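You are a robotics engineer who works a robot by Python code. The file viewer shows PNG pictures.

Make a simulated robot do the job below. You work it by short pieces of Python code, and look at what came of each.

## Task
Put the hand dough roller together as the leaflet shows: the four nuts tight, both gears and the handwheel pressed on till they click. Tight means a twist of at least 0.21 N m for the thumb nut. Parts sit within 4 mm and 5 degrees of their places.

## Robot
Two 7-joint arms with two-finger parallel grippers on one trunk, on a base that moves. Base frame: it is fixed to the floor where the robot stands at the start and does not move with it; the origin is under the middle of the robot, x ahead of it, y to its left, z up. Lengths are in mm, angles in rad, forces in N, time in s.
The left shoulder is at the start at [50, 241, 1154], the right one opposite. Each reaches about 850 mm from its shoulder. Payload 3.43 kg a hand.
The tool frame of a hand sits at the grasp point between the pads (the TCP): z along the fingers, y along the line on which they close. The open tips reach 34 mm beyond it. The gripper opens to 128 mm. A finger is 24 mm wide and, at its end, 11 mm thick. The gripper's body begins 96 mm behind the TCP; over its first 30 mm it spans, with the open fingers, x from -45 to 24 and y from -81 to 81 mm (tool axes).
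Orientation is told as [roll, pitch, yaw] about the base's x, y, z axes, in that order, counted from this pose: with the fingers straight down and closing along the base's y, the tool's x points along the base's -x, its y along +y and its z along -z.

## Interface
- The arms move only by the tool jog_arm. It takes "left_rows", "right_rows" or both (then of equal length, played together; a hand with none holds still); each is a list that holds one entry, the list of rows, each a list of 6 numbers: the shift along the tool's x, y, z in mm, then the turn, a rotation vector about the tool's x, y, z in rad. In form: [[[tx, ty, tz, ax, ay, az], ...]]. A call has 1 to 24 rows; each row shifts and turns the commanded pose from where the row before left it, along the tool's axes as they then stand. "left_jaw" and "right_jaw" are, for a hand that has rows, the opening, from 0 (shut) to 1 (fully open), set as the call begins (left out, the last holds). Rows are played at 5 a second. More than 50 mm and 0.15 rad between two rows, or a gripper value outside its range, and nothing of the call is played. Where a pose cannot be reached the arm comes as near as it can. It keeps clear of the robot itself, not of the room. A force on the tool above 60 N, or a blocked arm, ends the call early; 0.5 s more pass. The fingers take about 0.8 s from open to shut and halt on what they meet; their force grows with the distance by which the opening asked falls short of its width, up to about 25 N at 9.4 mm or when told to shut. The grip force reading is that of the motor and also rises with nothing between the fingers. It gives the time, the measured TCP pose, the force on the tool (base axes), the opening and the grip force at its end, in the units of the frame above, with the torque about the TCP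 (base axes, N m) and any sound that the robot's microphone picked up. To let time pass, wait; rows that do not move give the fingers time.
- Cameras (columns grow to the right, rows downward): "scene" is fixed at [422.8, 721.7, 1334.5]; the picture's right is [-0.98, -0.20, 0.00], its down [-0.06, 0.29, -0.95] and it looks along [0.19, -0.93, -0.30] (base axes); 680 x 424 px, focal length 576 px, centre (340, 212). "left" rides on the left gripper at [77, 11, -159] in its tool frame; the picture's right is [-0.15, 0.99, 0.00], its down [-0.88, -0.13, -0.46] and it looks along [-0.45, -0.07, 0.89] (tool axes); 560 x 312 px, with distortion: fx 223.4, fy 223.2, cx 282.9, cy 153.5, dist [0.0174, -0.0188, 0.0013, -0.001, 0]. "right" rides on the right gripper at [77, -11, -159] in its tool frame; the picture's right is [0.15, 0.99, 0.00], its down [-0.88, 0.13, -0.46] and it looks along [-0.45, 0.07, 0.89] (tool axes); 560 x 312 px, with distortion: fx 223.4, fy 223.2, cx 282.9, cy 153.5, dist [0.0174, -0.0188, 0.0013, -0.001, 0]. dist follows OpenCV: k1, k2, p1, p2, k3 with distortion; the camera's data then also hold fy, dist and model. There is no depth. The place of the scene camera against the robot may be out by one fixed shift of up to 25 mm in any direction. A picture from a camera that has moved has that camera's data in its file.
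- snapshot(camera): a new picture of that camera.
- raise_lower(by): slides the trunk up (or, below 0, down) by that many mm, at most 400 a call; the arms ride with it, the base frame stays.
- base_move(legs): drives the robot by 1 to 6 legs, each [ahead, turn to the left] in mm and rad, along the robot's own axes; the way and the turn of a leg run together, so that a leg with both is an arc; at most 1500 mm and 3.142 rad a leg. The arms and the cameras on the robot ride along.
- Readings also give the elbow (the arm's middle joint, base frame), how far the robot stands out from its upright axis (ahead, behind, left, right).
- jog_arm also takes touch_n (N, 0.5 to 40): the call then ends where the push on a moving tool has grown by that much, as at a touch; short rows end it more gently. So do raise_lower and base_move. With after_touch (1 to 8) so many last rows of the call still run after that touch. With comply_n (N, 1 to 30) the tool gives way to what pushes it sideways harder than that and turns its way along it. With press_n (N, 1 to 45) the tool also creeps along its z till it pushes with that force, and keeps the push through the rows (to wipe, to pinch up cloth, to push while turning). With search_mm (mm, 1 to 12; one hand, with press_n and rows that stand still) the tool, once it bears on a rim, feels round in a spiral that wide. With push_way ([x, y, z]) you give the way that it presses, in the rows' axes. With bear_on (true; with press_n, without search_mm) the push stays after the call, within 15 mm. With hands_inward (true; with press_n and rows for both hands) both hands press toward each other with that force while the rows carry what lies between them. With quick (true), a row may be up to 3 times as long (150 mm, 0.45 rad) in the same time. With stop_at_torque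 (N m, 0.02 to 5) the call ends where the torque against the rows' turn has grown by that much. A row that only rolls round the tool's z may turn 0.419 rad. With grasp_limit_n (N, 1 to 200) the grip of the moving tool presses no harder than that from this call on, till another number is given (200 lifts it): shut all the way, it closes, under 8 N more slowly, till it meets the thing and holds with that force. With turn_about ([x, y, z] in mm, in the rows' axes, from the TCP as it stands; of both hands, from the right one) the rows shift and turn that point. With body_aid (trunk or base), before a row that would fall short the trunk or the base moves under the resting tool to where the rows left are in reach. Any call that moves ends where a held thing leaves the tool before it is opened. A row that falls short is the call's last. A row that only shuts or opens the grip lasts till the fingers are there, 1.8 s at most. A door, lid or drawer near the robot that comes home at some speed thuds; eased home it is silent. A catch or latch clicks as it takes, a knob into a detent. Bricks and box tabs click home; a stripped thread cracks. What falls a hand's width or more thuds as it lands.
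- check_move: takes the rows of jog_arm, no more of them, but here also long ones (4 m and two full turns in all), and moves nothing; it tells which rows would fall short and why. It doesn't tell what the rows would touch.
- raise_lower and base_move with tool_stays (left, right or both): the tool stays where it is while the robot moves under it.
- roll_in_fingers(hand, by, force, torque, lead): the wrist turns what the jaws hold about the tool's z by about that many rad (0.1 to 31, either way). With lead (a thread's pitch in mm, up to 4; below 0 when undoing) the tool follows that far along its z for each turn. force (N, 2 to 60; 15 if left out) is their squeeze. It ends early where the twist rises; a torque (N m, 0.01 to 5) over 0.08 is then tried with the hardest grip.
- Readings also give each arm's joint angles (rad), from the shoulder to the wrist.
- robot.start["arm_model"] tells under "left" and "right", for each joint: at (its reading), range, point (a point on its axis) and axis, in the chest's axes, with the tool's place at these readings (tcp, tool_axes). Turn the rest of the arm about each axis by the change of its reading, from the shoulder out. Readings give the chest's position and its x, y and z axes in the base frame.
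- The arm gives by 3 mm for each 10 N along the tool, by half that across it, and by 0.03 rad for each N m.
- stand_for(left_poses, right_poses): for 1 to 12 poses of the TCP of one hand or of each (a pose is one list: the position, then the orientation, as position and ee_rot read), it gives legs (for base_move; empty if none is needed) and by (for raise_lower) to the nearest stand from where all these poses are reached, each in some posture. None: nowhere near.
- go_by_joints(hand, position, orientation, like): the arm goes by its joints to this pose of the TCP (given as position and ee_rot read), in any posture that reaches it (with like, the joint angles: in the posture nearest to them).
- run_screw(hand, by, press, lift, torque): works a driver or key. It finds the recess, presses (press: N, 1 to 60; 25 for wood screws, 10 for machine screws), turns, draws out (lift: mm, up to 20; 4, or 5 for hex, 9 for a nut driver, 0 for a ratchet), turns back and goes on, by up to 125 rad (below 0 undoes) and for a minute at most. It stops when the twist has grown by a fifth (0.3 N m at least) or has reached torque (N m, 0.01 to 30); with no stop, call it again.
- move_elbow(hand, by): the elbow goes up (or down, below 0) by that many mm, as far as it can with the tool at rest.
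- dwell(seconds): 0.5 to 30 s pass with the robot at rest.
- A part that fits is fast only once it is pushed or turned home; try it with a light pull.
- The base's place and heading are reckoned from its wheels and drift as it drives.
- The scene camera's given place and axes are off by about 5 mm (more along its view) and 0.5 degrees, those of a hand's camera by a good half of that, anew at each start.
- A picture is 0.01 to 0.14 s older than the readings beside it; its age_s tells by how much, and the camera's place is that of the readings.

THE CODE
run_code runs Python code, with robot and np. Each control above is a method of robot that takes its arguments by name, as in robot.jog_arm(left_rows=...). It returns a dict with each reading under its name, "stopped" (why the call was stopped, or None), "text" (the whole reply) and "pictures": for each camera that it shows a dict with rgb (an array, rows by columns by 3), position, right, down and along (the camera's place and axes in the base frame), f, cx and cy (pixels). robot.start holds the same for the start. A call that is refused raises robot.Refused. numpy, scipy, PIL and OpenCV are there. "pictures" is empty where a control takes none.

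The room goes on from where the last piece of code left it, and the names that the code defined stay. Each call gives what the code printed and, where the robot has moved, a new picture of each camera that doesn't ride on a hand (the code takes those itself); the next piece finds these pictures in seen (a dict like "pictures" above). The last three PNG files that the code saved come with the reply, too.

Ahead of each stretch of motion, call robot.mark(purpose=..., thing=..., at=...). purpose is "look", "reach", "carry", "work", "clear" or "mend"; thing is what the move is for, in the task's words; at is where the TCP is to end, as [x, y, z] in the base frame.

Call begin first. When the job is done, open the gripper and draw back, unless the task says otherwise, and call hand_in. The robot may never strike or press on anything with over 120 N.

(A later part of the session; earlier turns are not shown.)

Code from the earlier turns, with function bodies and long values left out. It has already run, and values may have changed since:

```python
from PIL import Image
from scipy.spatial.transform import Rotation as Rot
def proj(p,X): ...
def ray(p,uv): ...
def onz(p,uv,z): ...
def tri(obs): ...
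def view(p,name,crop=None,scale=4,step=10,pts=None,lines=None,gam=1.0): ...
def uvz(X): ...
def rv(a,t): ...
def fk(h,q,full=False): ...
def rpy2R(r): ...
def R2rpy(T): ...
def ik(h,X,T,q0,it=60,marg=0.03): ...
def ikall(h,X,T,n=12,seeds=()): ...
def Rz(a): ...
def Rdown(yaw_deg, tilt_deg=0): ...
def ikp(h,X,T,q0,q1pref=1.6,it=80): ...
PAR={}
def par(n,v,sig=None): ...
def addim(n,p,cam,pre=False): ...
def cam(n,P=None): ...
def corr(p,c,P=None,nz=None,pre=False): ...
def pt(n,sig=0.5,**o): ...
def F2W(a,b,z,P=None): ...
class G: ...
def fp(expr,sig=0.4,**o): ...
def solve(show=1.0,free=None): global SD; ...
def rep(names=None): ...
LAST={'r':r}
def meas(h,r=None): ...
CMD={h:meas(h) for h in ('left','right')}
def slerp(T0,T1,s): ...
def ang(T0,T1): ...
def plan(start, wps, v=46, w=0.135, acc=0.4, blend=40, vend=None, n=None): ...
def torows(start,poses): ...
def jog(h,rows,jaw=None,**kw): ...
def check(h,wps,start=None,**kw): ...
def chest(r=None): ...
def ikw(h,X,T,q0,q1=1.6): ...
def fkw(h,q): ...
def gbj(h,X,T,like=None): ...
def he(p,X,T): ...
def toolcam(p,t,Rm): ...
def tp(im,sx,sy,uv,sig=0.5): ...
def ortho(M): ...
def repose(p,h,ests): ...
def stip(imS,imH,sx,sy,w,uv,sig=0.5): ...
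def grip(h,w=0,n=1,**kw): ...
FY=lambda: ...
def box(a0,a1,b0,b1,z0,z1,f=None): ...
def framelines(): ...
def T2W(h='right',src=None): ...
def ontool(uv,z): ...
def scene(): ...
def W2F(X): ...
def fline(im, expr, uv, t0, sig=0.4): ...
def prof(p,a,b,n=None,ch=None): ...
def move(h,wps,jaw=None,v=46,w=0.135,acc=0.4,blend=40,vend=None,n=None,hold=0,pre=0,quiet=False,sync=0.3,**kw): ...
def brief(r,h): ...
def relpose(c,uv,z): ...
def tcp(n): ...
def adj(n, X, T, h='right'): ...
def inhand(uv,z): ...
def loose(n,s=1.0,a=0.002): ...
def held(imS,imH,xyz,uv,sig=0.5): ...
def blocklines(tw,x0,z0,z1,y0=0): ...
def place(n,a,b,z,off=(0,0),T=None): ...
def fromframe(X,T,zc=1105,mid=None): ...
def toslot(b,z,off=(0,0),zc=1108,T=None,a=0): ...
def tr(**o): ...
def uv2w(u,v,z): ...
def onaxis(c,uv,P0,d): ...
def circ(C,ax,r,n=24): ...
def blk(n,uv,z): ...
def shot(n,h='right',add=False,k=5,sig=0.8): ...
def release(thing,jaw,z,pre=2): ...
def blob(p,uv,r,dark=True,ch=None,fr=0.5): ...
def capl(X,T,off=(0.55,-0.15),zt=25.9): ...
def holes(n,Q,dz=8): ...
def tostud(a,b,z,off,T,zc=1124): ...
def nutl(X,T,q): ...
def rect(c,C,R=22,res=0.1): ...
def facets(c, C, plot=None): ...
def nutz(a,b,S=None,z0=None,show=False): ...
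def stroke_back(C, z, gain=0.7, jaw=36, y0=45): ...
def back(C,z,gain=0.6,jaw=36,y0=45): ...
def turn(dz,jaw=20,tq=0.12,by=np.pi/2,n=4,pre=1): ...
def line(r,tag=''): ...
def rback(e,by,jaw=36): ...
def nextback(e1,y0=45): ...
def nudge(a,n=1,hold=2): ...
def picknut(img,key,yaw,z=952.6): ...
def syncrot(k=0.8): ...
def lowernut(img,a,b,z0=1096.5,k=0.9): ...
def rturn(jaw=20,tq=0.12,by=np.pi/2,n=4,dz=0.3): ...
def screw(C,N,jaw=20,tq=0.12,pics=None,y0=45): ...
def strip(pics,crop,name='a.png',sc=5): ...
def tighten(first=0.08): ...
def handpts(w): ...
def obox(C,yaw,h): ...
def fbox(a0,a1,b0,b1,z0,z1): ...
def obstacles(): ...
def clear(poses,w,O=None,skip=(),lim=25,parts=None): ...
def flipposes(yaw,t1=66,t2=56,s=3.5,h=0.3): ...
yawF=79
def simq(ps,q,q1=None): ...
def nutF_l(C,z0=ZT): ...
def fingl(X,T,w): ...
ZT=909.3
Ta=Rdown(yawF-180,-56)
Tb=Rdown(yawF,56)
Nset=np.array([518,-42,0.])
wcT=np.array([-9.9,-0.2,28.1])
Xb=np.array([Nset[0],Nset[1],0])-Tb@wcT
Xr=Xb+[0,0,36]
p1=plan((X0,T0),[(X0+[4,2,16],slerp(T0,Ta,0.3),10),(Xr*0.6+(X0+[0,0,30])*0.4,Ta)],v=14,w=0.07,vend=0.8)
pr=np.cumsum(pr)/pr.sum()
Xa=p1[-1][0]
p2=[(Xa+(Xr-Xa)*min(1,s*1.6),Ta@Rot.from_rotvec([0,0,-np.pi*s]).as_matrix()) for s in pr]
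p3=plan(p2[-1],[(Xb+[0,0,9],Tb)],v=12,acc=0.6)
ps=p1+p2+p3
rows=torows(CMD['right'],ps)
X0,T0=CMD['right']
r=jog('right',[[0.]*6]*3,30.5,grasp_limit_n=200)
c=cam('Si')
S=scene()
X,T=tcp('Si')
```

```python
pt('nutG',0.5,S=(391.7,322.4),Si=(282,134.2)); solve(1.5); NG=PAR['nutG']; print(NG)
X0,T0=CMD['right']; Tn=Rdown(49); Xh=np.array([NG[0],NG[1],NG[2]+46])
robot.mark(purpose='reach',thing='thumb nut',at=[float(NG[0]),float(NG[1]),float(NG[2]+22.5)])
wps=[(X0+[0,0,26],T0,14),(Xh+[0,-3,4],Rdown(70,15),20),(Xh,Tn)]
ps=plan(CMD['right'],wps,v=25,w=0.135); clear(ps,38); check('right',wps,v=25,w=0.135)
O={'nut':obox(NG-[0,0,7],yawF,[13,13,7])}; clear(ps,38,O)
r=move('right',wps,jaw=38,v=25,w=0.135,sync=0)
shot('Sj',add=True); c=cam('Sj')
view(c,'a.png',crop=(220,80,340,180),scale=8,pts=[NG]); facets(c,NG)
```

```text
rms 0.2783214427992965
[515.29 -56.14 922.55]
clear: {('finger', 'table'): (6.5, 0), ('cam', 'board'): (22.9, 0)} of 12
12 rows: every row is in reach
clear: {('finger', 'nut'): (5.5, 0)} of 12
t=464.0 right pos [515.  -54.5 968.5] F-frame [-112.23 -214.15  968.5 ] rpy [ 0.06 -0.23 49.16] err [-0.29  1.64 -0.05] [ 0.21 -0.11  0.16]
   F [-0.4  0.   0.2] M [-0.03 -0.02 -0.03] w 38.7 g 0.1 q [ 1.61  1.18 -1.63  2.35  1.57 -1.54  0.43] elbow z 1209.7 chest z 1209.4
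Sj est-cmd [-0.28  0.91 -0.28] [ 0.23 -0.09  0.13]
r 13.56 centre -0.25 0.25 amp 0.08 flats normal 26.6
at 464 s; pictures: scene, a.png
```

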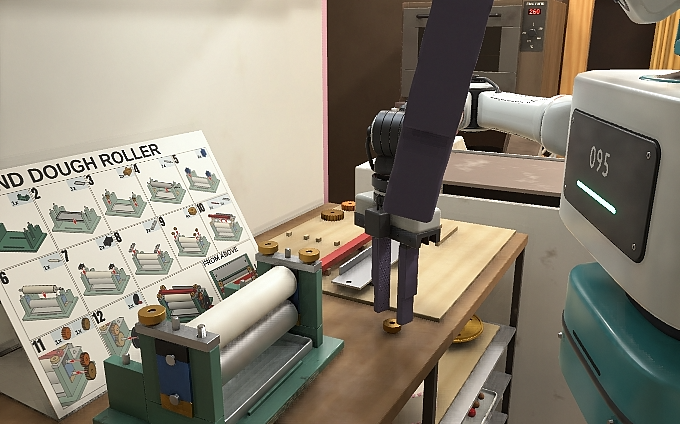

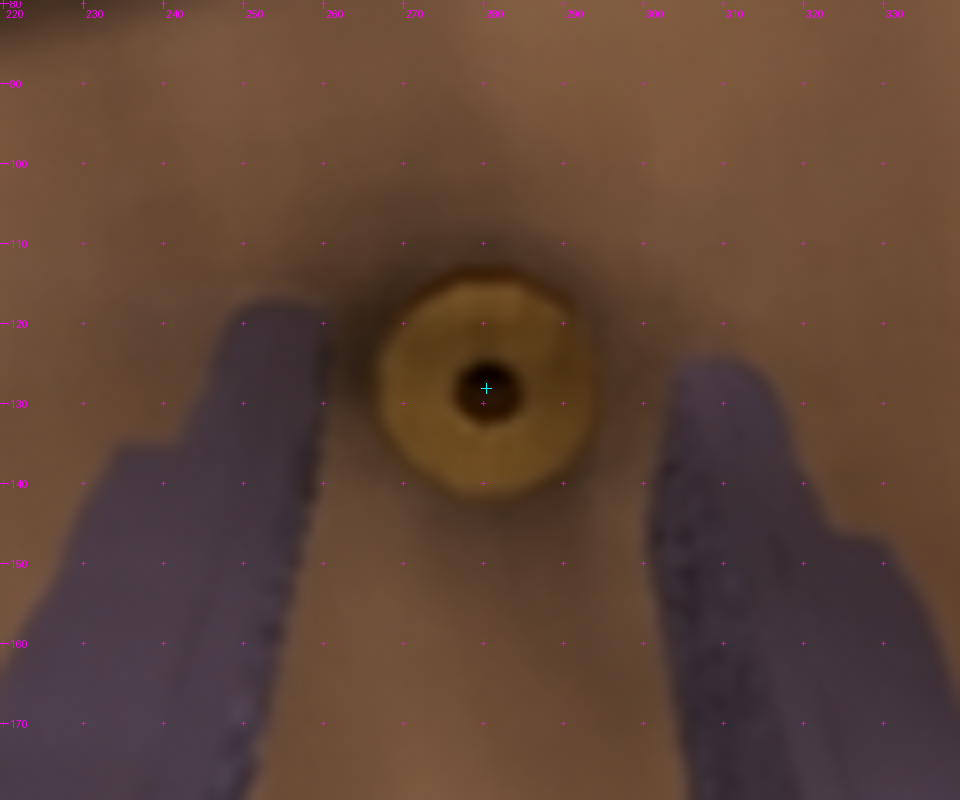

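```python
pt('nutG',0.4,Sj=blob(c,(280.7,128.7),8)[0]); solve(1.5); NG=PAR['nutG']; print(NG,PAR['n_Sj'])
picknut('Sj','nutG',49,z=NG[2]+22.4)
shot('Sk'); uv,d=blob(cam('Sk'),(281,138),8); zt_=tcp('Sk')[0][2]-NG[2]; Q=inhand([uv],zt_); off=Q[0][:2]; print(uv,d)
assert abs(off[0])<2.2 and 21<zt_<24.2 and 25<LAST['r']['right_width']<28
syncrot(); g=G(PAR); A_,B_=-g['sa'],g['W']; Ts=Rdown(FY()+45); X0,T0=CMD['right']
Xt=F2W(A_,B_,1099.0)-Ts@np.r_[off,0]
robot.mark(purpose='carry',thing='thumb nut',at=[float(Xt[0]),float(Xt[1]),1087])
wps=[(X0+[3,6,70],T0,40),(F2W(-105,-20,1114),Ts,55),([Xt[0],Xt[1],1115],Ts,12),(Xt,Ts)]
clear(plan(CMD['right'],wps,v=44,acc=0.3)[2:],26)
r=move('right',wps,v=44,acc=0.3,sync=0)
shot('Sl',add=True); S=scene(); holes('Sl',Q,14); X,T=tcp('Sl')
view(cam('Sl'),'a.png',crop=(190,30,370,200),scale=6,lines=framelines())
view(S,'b.png',crop=(130,270,240,360),scale=9,lines=framelines()+nutl(X,T,Q[0]))
```

```text
rms 0.2779106272301112
[515.24 -55.9  922.59] [ 0.09 -0.06  0.   -0.   -0.    0.  ]
corr [  0.09  -0.42 -23.33]
t=465.8 right pos [516.4 -55.3 945. ] F-frame [-110.67 -214.57  945.  ] rpy [ 0.11 -0.23 49.16] err [1.25 0.54 0.01] [ 0.45 -0.14  0.28]
   F [-0.2  0.6 -0.3] M [ 0.01  0.01 -0.03] w 38.7 g 0.1 q [ 1.55  1.17 -1.68  2.33  1.48 -1.48  0.43] elbow z 1208.6 chest z 1213.5
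t=467.4 right pos [516.2 -55.8 945.5] F-frame [-110.74 -215.1   945.5 ] rpy [-0.34  0.   48.93] err [1.05 0.04 0.51] [-0.02 -0.34  0.05]
   F [ 1.  -0.2  0.2] M [ 0.03 -0.01 -0.03] w 26.9 g 12.0 q [ 1.55  1.17 -1.68  2.33  1.48 -1.49  0.44] elbow z 1208.2 chest z 1213.5
Sk est-cmd [ 0.94 -0.35  0.54] [ 0.02 -0.29  0.09]
in hand [[0.3, 0.1, 22.8]] mean [ 0.34  0.12 22.83]
[281.16 137.82] 9.161568539998393
clear: {('finger', 'capL'): (5.6, 10)} of 11
t=470.4 right pos [ 676.2  237.6 1100.8] F-frame [ -30.69  109.36 1100.8 ] rpy [ 0.29  0.   30.08] err [ 0.91 -1.1   1.8 ] [ 0.25  0.14 -0.17]
   F [ 0.  -0.5 -0.9] M [ 0.01  0.   -0.02] w 26.9 g 12.3 q [ 1.81  0.01 -1.55  1.03  1.77 -1.71  0.63] elbow z 1291.0 chest z 1215.3
Sl est-cmd [ 1.08 -1.46  1.48] [ 0.2   0.15 -0.16]
holes [[-31.2, 109.2, 1063.4]]
at 470 s; pictures: scene, a.png, b.png
```

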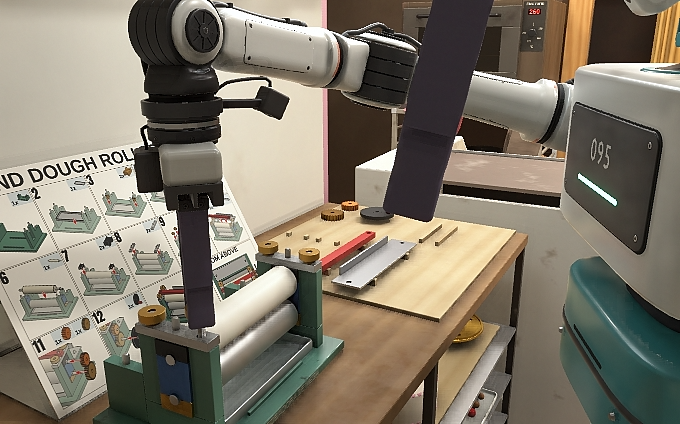

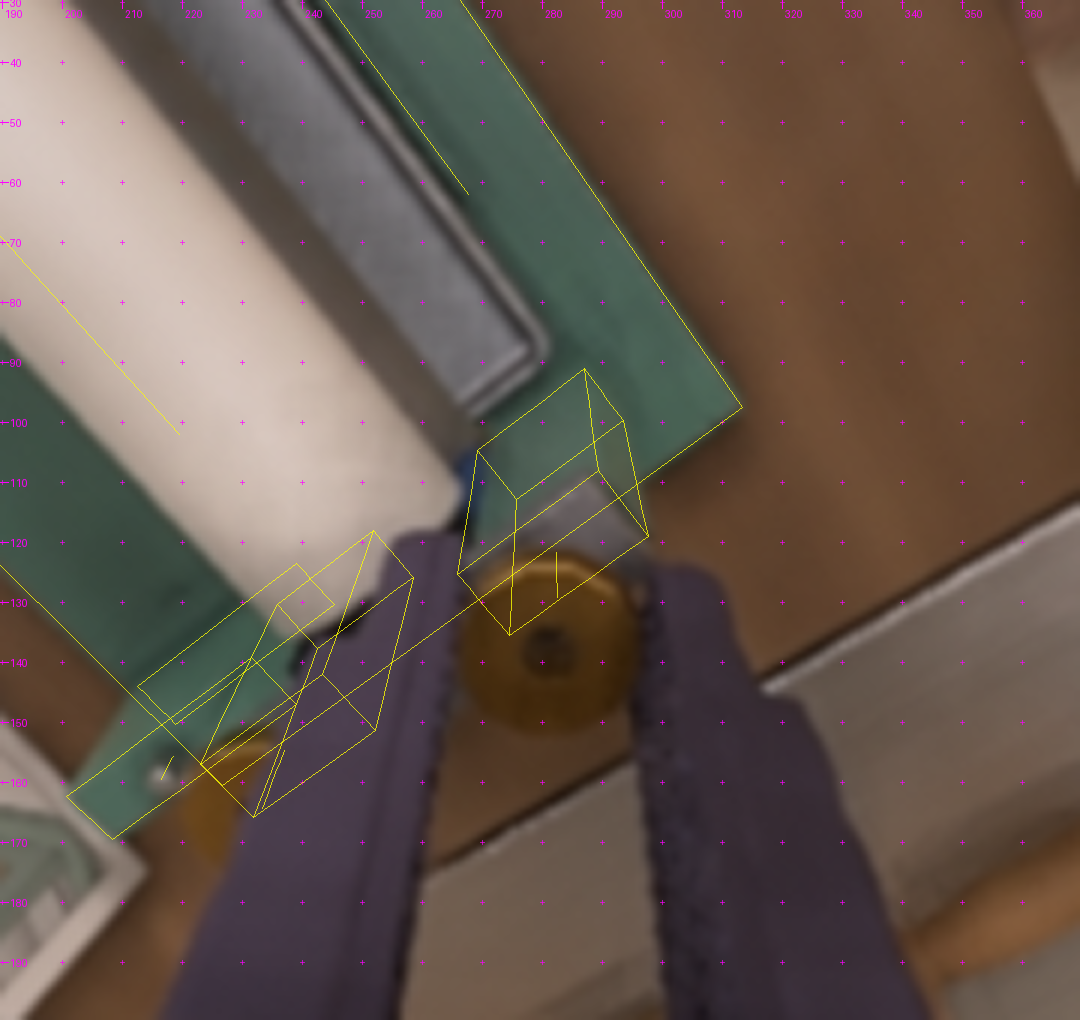

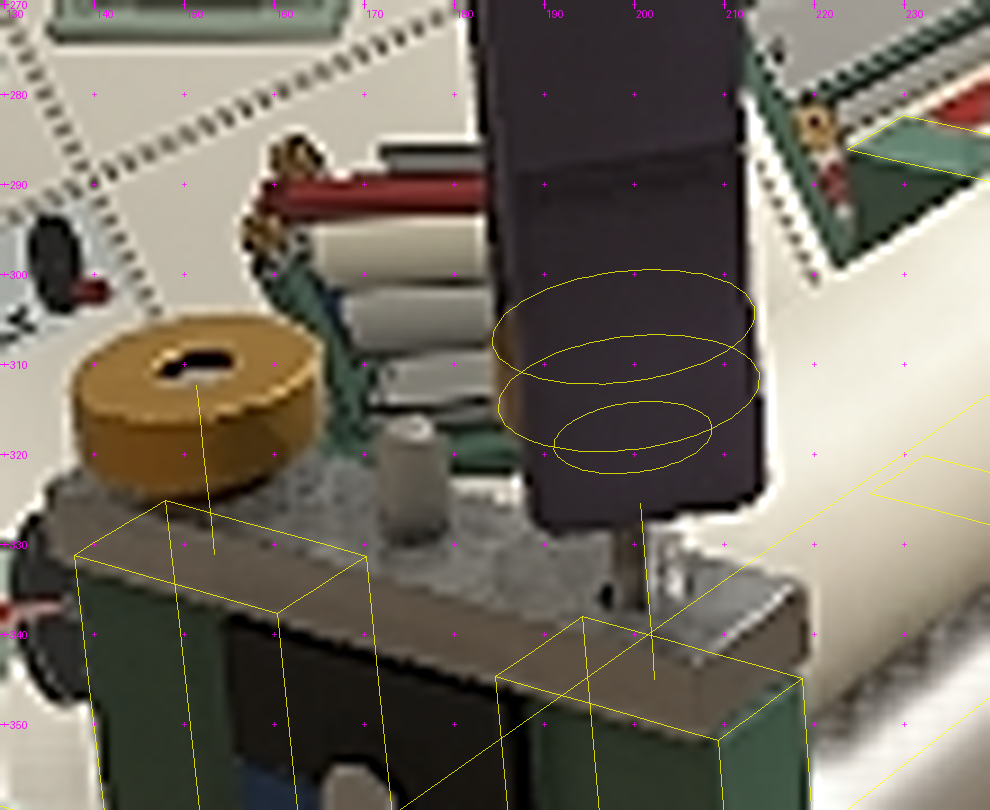

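```python
fp('(a0,Bh,zb)',0.6,Sl=(313.3,97.4)); fp('(ap,W,zpin)',0.7,Sl=(216.4,159.3))
solve(1.5); g=G(PAR); holes('Sl',Q,14)
r=lowernut('Sl',A_,B_,z0=1096)
shot('Sm',add=True); holes('Sm',Q,14)
view(cam('Sm'),'c.png',crop=(245,100,320,175),scale=12)
```

```text
rms 0.27713325042106507
holes [[-31.1, 109.3, 1063.4]]
[-0.9   1.09 -4.21]
t=473.5 right pos [ 675.6  237.9 1087.4] F-frame [ -31.34  109.5  1087.4 ] rpy [ 0.17  0.   30.08] err [ 0.26 -0.62  0.  ] [ 0.33  0.22 -0.31]
   F [-0.7 -0.5  0.5] M [-0.03 -0.02 -0.01] w 26.9 g 12.4 q [ 1.78  0.01 -1.55  1.05  1.75 -1.7   0.64] elbow z 1280.7 chest z 1215.2
   >> stopped in row 13 (right hand): the force on the tool changed by as much as was asked; the commanded pose now lies on the row's line, as far along as the tool got
Sm est-cmd [-0.16 -0.35  0.03] [ 0.33  0.25 -0.31]
holes [[-32.2, 109.6, 1050.6]]
at 474 s; pictures: scene, c.png
```

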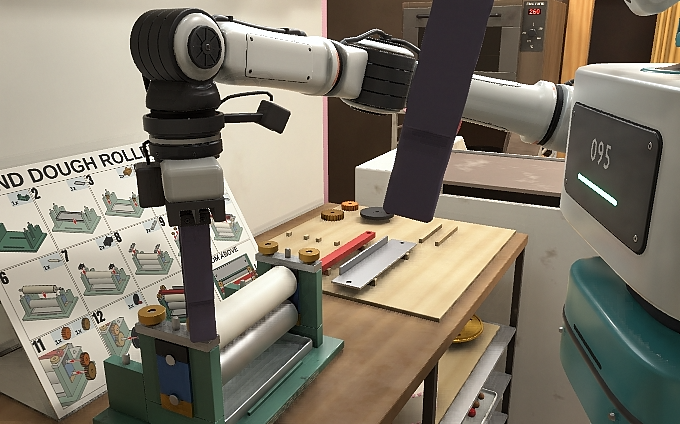

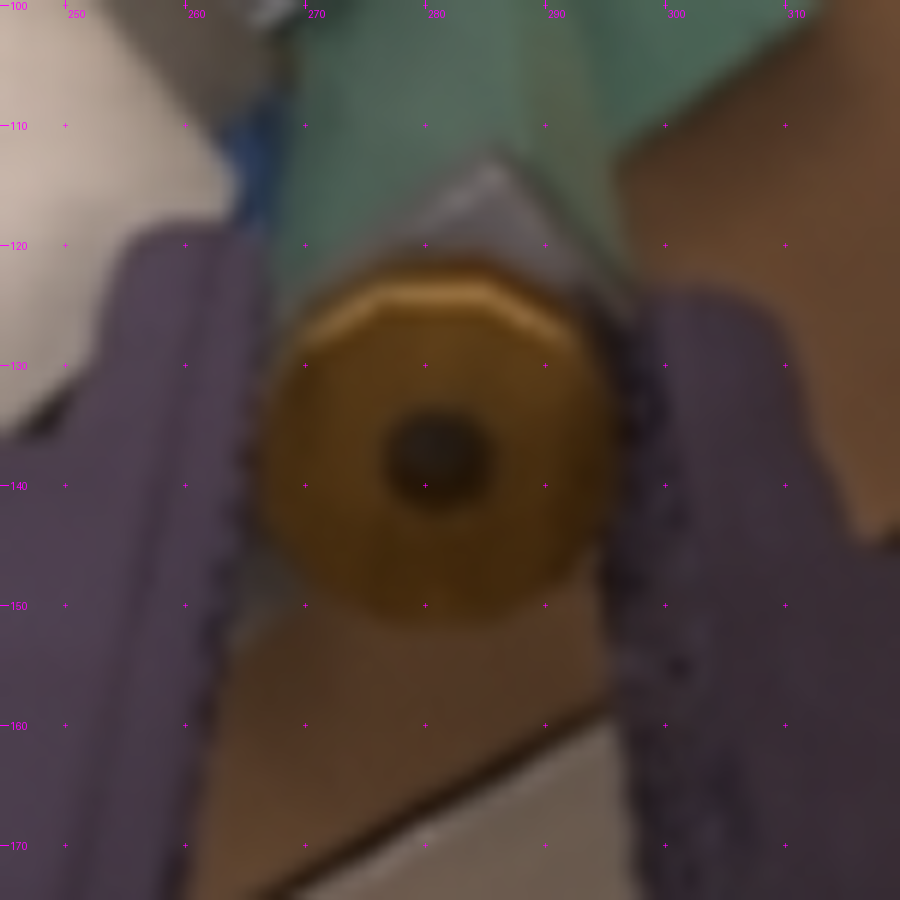

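```python
C=F2W(A_,B_+0.2,1084.0); robot.mark(purpose='work',thing='thumb nut',at=[float(x) for x in C])
pics=[]; r,e1=screw(C,22,pics=pics); strip(pics,(177,305,225,350),sc=4)
```

```text
turn 0 t=475.0 [ -33.2  109.8 1087.8] yaw -45.1 F [ 1.2  2.7 -0.7] M [0.01, 0.01, 0.01] w 25.2 g 14.9 elb 1291.8  
turn 1 t=479.3 [ -32.   110.5 1083.6] yaw -45.0 F [ 1.5  0.1 -1.8] M [0.04, -0.05, -0.06] w 25.2 g 15.1 elb 1286.5  
turn 2 t=483.9 [ -31.7  110.  1082.7] yaw -45.0 F [0.  2.9 1. ] M [-0.03, -0.01, 0.01] w 25.3 g 15.3 elb 1287.2  
turn 3 t=487.7 [ -31.1  109.3 1084.2] yaw -45.1 F [ 1.  -3.9  0.4] M [-0.04, -0.01, 0.01] w 25.6 g 14.7 elb 1291.8  
turn 4 t=491.2 [ -32.6  110.  1083.7] yaw -45.0 F [2.3 0.4 0.3] M [0.04, -0.01, 0.04] w 25.3 g 14.5 elb 1290.6  
turn 5 t=495.0 [ -30.7  110.2 1083.4] yaw -45.4 F [ 0.7 -4.   0.4] M [-0.07, 0.0, 0.0] w 25.6 g 14.8 elb 1288.8  
turn 6 t=498.7 [ -31.6  110.2 1084.2] yaw -44.4 F [ 0.4 -1.3 -0.1] M [0.03, 0.0, 0.0] w 25.5 g 15.2 elb 1292.5  
turn 7 t=502.5 [ -32.5  111.4 1083.7] yaw -45.4 F [ 0.6 -0.7  3. ] M [0.0, -0.03, 0.04] w 25.3 g 14.7 elb 1287.2  
turn 8 t=506.0 [ -32.5  111.4 1083.3] yaw -44.8 F [ 0.6 -0.8  3.2] M [0.0, 0.01, 0.05] w 25.3 g 14.7 elb 1291.2  
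turn 9 t=509.9 [ -32.9  112.7 1083. ] yaw -45.1 F [-0.6  3.2  0. ] M [-0.02, 0.03, 0.0] w 25.4 g 14.9 elb 1290.5  
turn 10 t=513.8 [ -31.5  110.9 1085.4] yaw -45.0 F [3.3 1.9 3.2] M [0.05, -0.01, 0.01] w 25.4 g 15.3 elb 1285.4  
turn 11 t=517.9 [ -31.6  110.4 1082.8] yaw -44.8 F [0.  0.8 0.5] M [0.0, 0.02, 0.02] w 25.2 g 15.4 elb 1282.2  
turn 12 t=521.5 [ -32.8  110.3 1083.6] yaw -45.1 F [0.  1.  0.2] M [0.02, 0.0, 0.03] w 25.3 g 14.7 elb 1287.3  
turn 13 t=525.0 [ -30.9  110.1 1083.2] yaw -45.2 F [ 1.1 -1.6  0.3] M [0.02, -0.01, 0.03] w 25.2 g 15.0 elb 1284.1  
turn 14 t=529.0 [ -31.9  109.4 1083.5] yaw -45.0 F [ 2.2 -0.5  2. ] M [-0.06, 0.02, 0.02] w 25.8 g 15.1 elb 1285.0  
turn 15 t=532.7 [ -32.4  109.9 1083. ] yaw -44.7 F [-0.8 -0.7 -0.3] M [-0.01, -0.01, 0.05] w 25.4 g 14.8 elb 1281.8  
turn 16 t=535.8 [ -32.2  111.3 1083.9] yaw 19.8 F [-1.2 -0.3 -0.1] M [-0.01, 0.0, -0.02] w 25.6 g 15.2 elb 1271.6 stopped in row 4 (right hand): the torque grew by the amount asked; the commanded pose is now the measured one
at 536 s; pictures: scene, a.png
```

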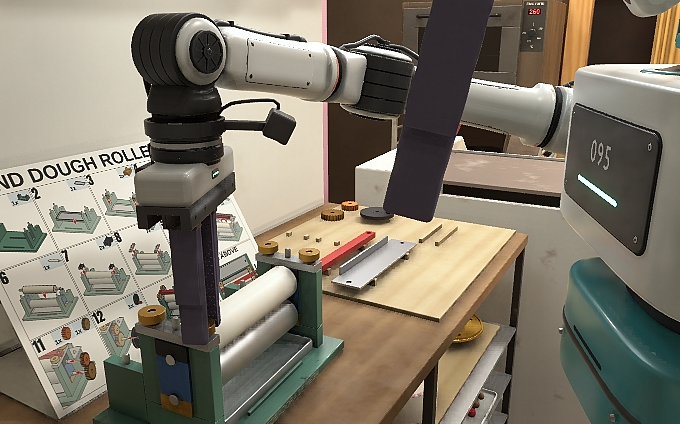

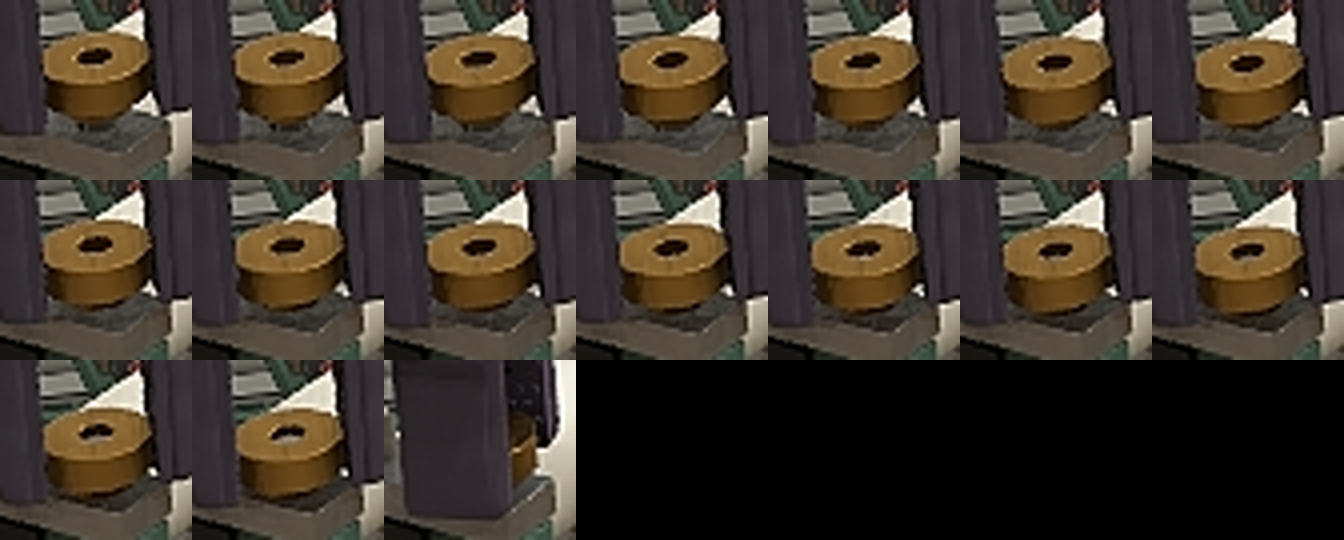

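```python
r=tighten(0.12)
view(cam('RN'),'a.png',crop=(20,60,215,210),scale=6,step=0)
I=Image.open('a.png').rotate(-105,expand=True); I.save('a.png')
view(seen['scene'] if False else scene(),'b.png',crop=(30,270,150,410),scale=7,step=0)
```

```text
nudge 0.120 t=536.6 [ -32.   111.5 1083.9] yaw 13.6 F [ 0.2 -0.7  0.3] M [0.04, -0.04, 0.36] w 25.1 g 24.7 elb 1279.4
at 537 s; pictures: scene, a.png, b.png
```

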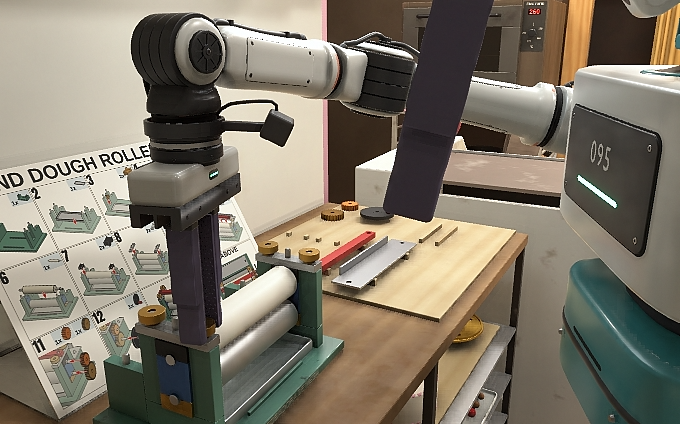

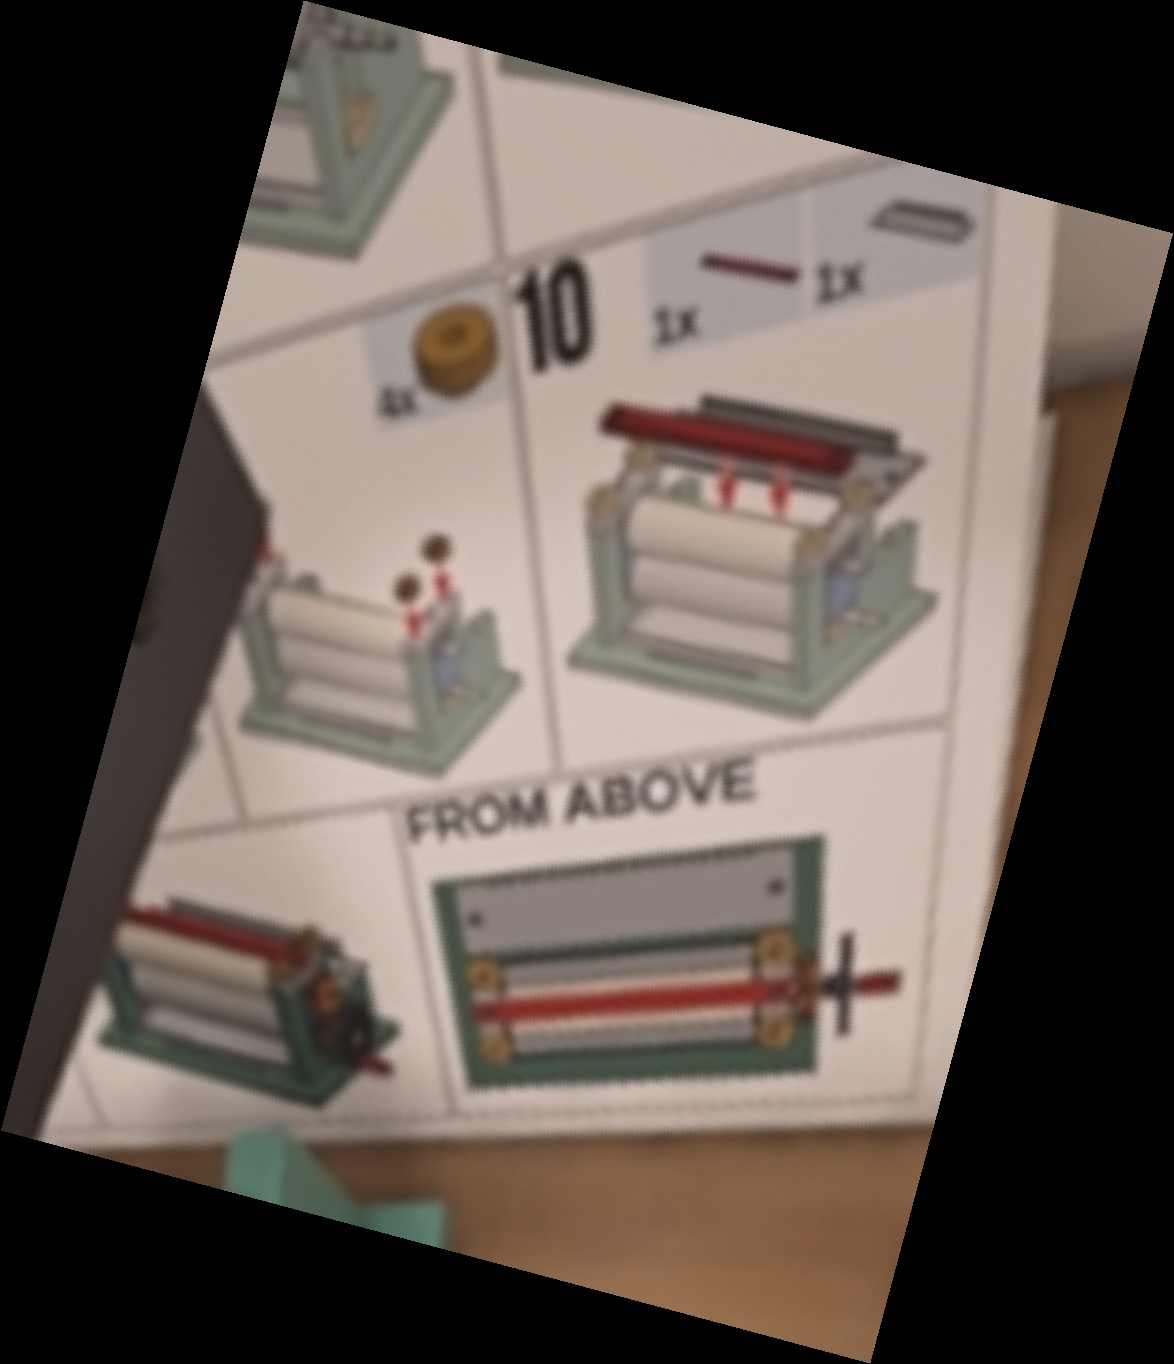

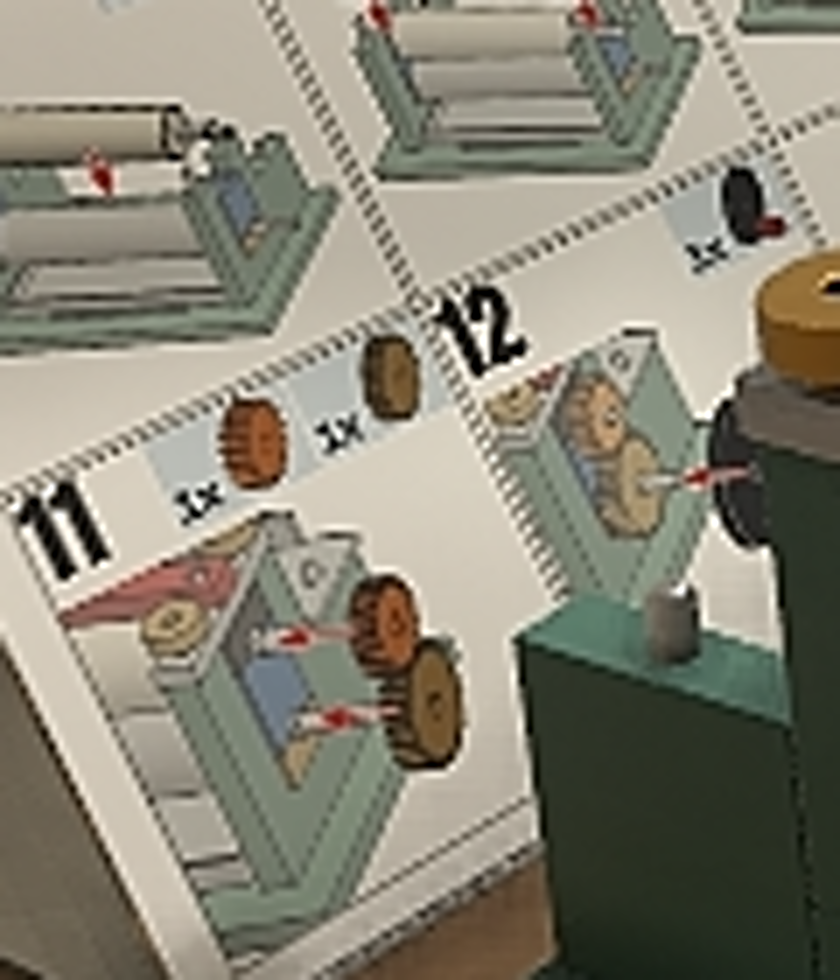

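```python
X,T=meas('right'); CMD['right']=(X,T@Rot.from_rotvec([0,0,0.010]).as_matrix())
r=release('thumb nut',38,1108,pre=1); X0,T0=CMD['right']
cb=(PAR['redHR']+PAR['redHL'])/2; d=PAR['redHL']-PAR['redHR']; yb=np.degrees(np.arctan2(d[1],d[0])); print(cb,yb,np.linalg.norm(d)); Tb=Rdown(yb)
robot.mark(purpose='reach',thing='red bar',at=[float(cb[0]),float(cb[1]),964])
wps=[(F2W(-36,95,1120),T0,10),(F2W(-25,-200,1118),slerp(T0,Tb,0.65),60),([cb[0],cb[1],1035],Tb,35),([cb[0],cb[1],988],Tb)]
clear(plan(CMD['right'],wps,v=49,w=0.14),38)
r=move('right',wps,v=49,w=0.14,sync=0)
shot('Sn',add=True); c=cam('Sn'); S=scene()
view(c,'a.png',crop=(170,0,400,200),scale=5,pts=[PAR[k] for k in ['redHR','plateHR','lipR']]+[cb])
view(S,'b.png',crop=(300,215,440,300),scale=8,pts=[PAR[k] for k in ['redHR','redHL','plateHR','plateHL']])
view(S,'c.png',crop=(115,235,335,360),scale=5,step=0)
```

```text
[ 637.71 -295.74  940.92] 71.61078823373973 220.11515623702752
clear: {('finger', 'bar'): (15.2, 14), ('finger', 'lip'): (17.6, 14), ('finger', 'capL'): (22.9, 0)} of 15
t=541.5 right pos [ 636.7 -297.5  987.9] F-frame [  67.31 -418.17  987.9 ] rpy [ 0.17 -0.11 71.91] err [-1.01 -1.76 -0.1 ] [0.16 0.13 0.3 ]
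   F [-0.8  0.1  0.3] M [ 0.   -0.02 -0.01] w 38.4 g 0.1 q [ 1.47  1.41 -1.43  1.61  1.56 -1.61 -0.94] elbow z 1208.1 chest z 1214.6
Sn est-cmd [-0.78 -2.37 -0.61] [0.15 0.09 0.3 ]
at 542 s; pictures: scene, a.png, b.png, c.png
```

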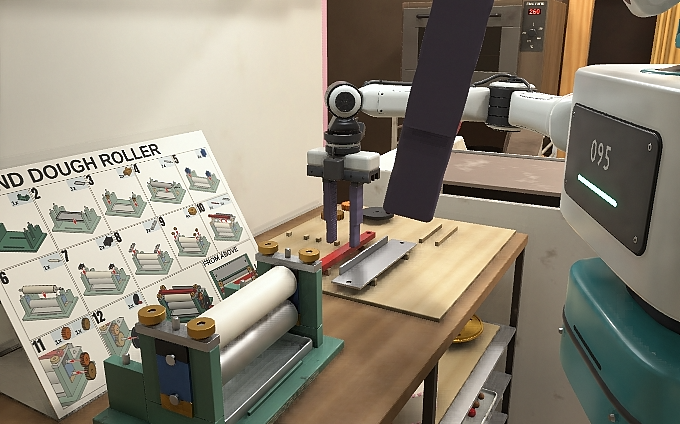

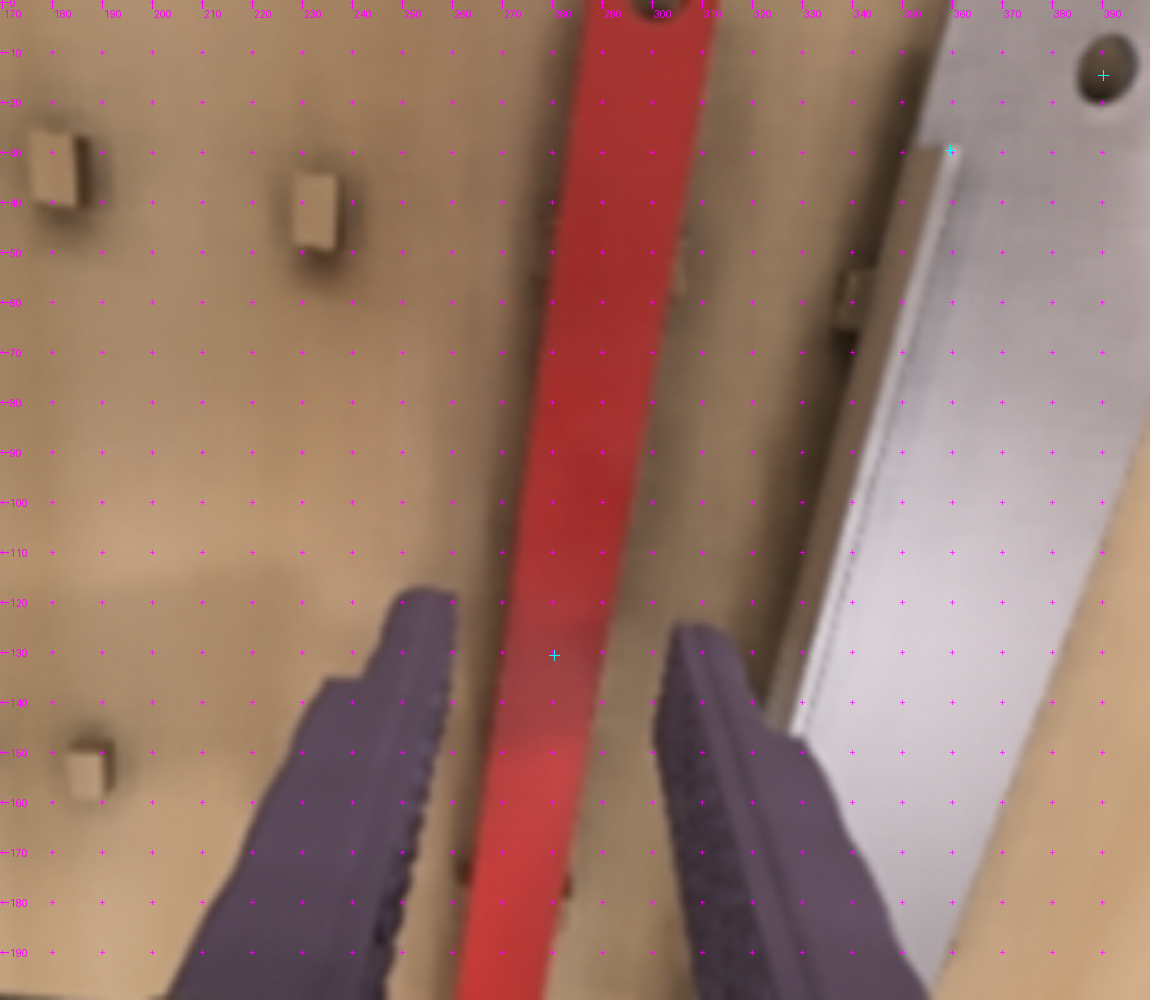

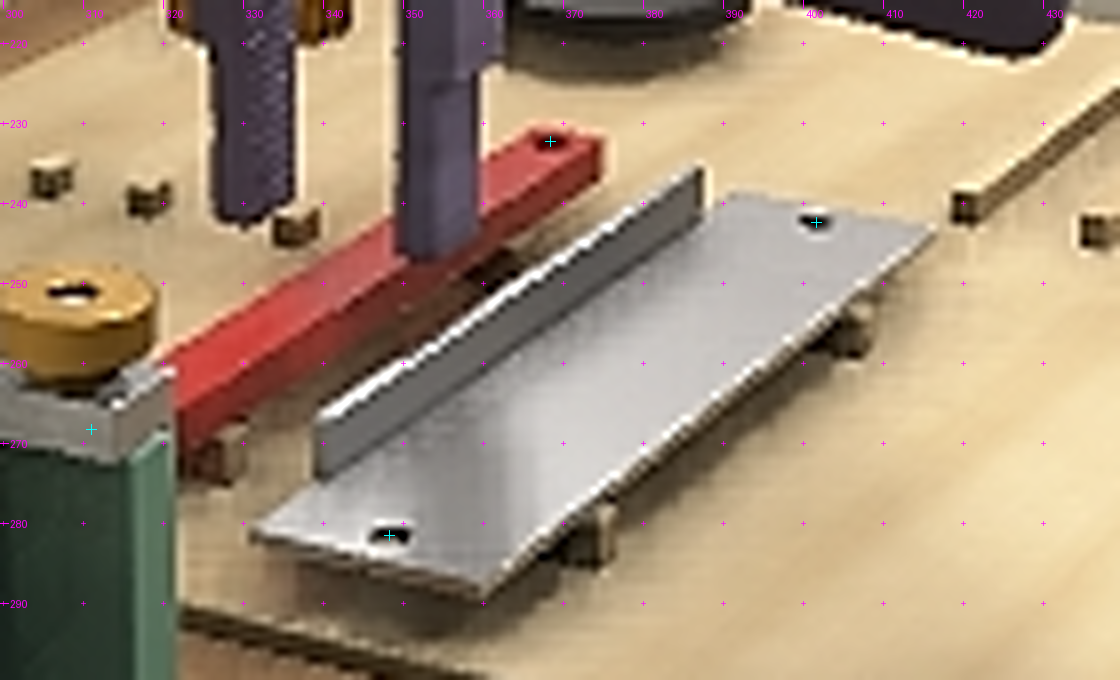

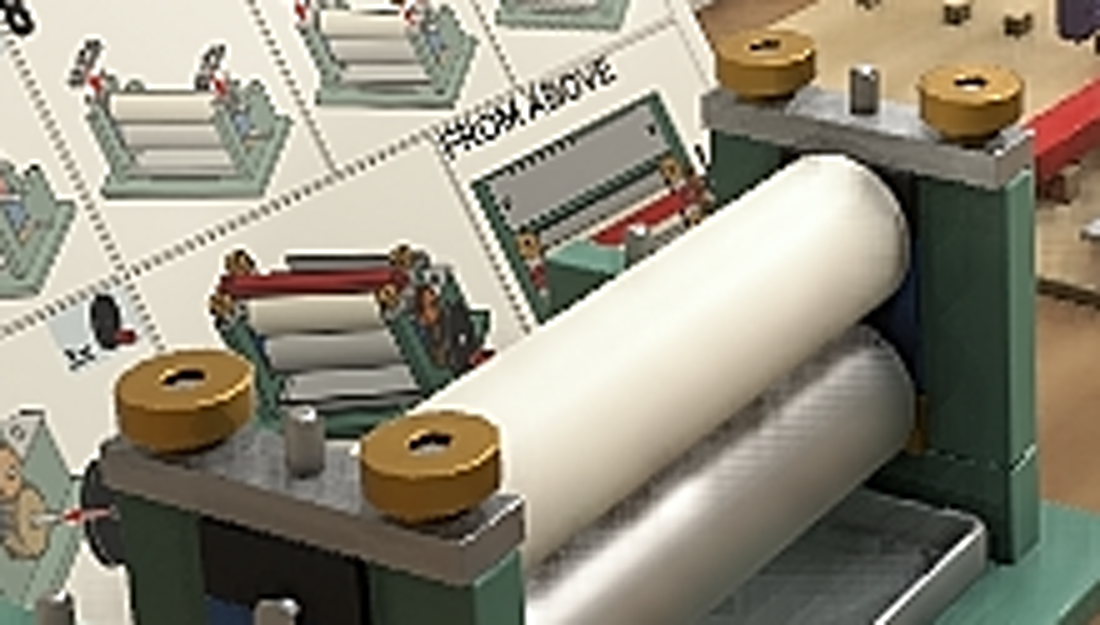

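```python
pt('plateHR',0.5,Sn=(391.0,13.3)); pt('lipR',0.6,Sn=(360.0,29.3)); solve(1.5); print(PAR['n_Sn'])
E=onz(c,[(286.8,2),(312.8,2),(261.0,197),(278.8,197),(271.2,125),(291.7,125)],941.0); X,T=tcp('Sn'); print(((E-X)@T).round(1))
ims=[]
for n,uv in [('RZ',(305,110)),('Sa',(308.5,113.5)),('RW',(285.5,166)),('Sd',(310.5,108)),('Se',(309.5,113))]:
    view(cam(n),'t.png',crop=(uv[0]-10,uv[1]-10,uv[0]+10,uv[1]+10),scale=16,step=5); ims.append(np.array(Image.open('t.png')))
for uv in [(287.5,252),(175.5,322)]:
    view(S,'t.png',crop=(uv[0]-10,uv[1]-10,uv[0]+10,uv[1]+10),scale=16,step=5); ims.append(np.array(Image.open('t.png')))
ims.append(ims[0]*0); Image.fromarray(np.vstack([np.hstack(ims[:4]),np.hstack(ims[4:])])).save('a.png')
import os; os.remove('t.png')
```

```text
rms 0.2767018138971102
[ 0.29  0.62 -0.16  0.   -0.   -0.  ]
[[103.4  -9.4  46. ]
 [106.3  10.3  46.1]
 [-85.5 -11.3  46.4]
 [-82.9   9.   46.4]
 [  3.   -9.8  46.2]
 [  5.7   9.9  46.3]]
at 542 s; pictures: a.png
```

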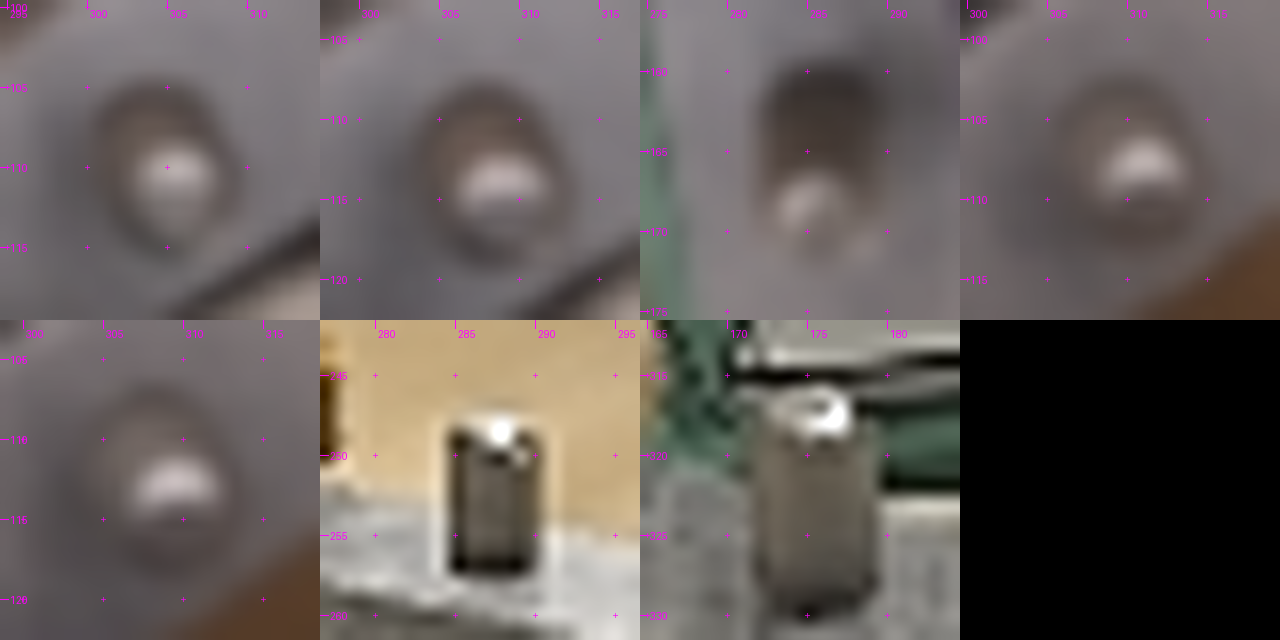

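```python
pt('pinR',0.4,RZ=(305.4,111.4),Sa=(308.8,114.8),S=(287.4,248.3)); pt('pinL',0.4,Sd=(310.7,108.6),Se=(309.6,113.5),S=(175.0,317.2))
solve(1.5); print(W2F(PAR['pinR']),W2F(PAR['pinL']))
cb=(PAR['redHR']+PAR['redHL'])/2
Xt,Tt=adj('Sn',[cb[0],cb[1],963.0],Rdown(71.5)); print(Xt-CMD['right'][0])
r=move('right',[(Xt+[0,0,14],Tt,4),(Xt,Tt)],v=7,sync=0)
r=grip('right',0,grasp_limit_n=200)
shot('So',add=True); c=cam('So'); S=scene()
view(c,'a.png',crop=(170,0,420,200),scale=4,pts=[PAR[k] for k in ['redHR','plateHR','lipR']]+[cb])
view(S,'b.png',crop=(300,215,440,300),scale=8,pts=[PAR[k] for k in ['redHR','redHL','plateHR','plateHL']])
```

```text
rms 0.27522526383760143
[   0.94 -110.63 1057.19] [   0.45  109.5  1057.71]
[  0.44   1.61 -24.26]
t=542.9 right pos [ 637.6 -296.6  963.4] F-frame [  68.01 -417.02  963.4 ] rpy [-0.06 -0.06 71.33] err [ 0.19 -0.22  0.24] [0.18 0.   0.09]
   F [-0.4 -0.5  0.4] M [ 0.01 -0.03 -0.01] w 38.4 g 0.0 q [ 1.46  1.41 -1.49  1.61  1.55 -1.53 -0.93] elbow z 1209.4 chest z 1215.8
t=543.7 right pos [ 637.6 -296.5  963.4] F-frame [  67.98 -416.92  963.4 ] rpy [ 0.06 -0.11 71.39] err [ 0.19 -0.12  0.24] [0.27 0.09 0.15]
   F [-0.3  0.   0.6] M [ 0.05  0.01 -0.04] w 19.2 g 25.2 q [ 1.46  1.41 -1.49  1.61  1.55 -1.53 -0.93] elbow z 1209.4 chest z 1215.8
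So est-cmd [ 0.69 -0.22 -0.06] [0.23 0.01 0.11]
at 544 s; pictures: scene, a.png, b.png
```

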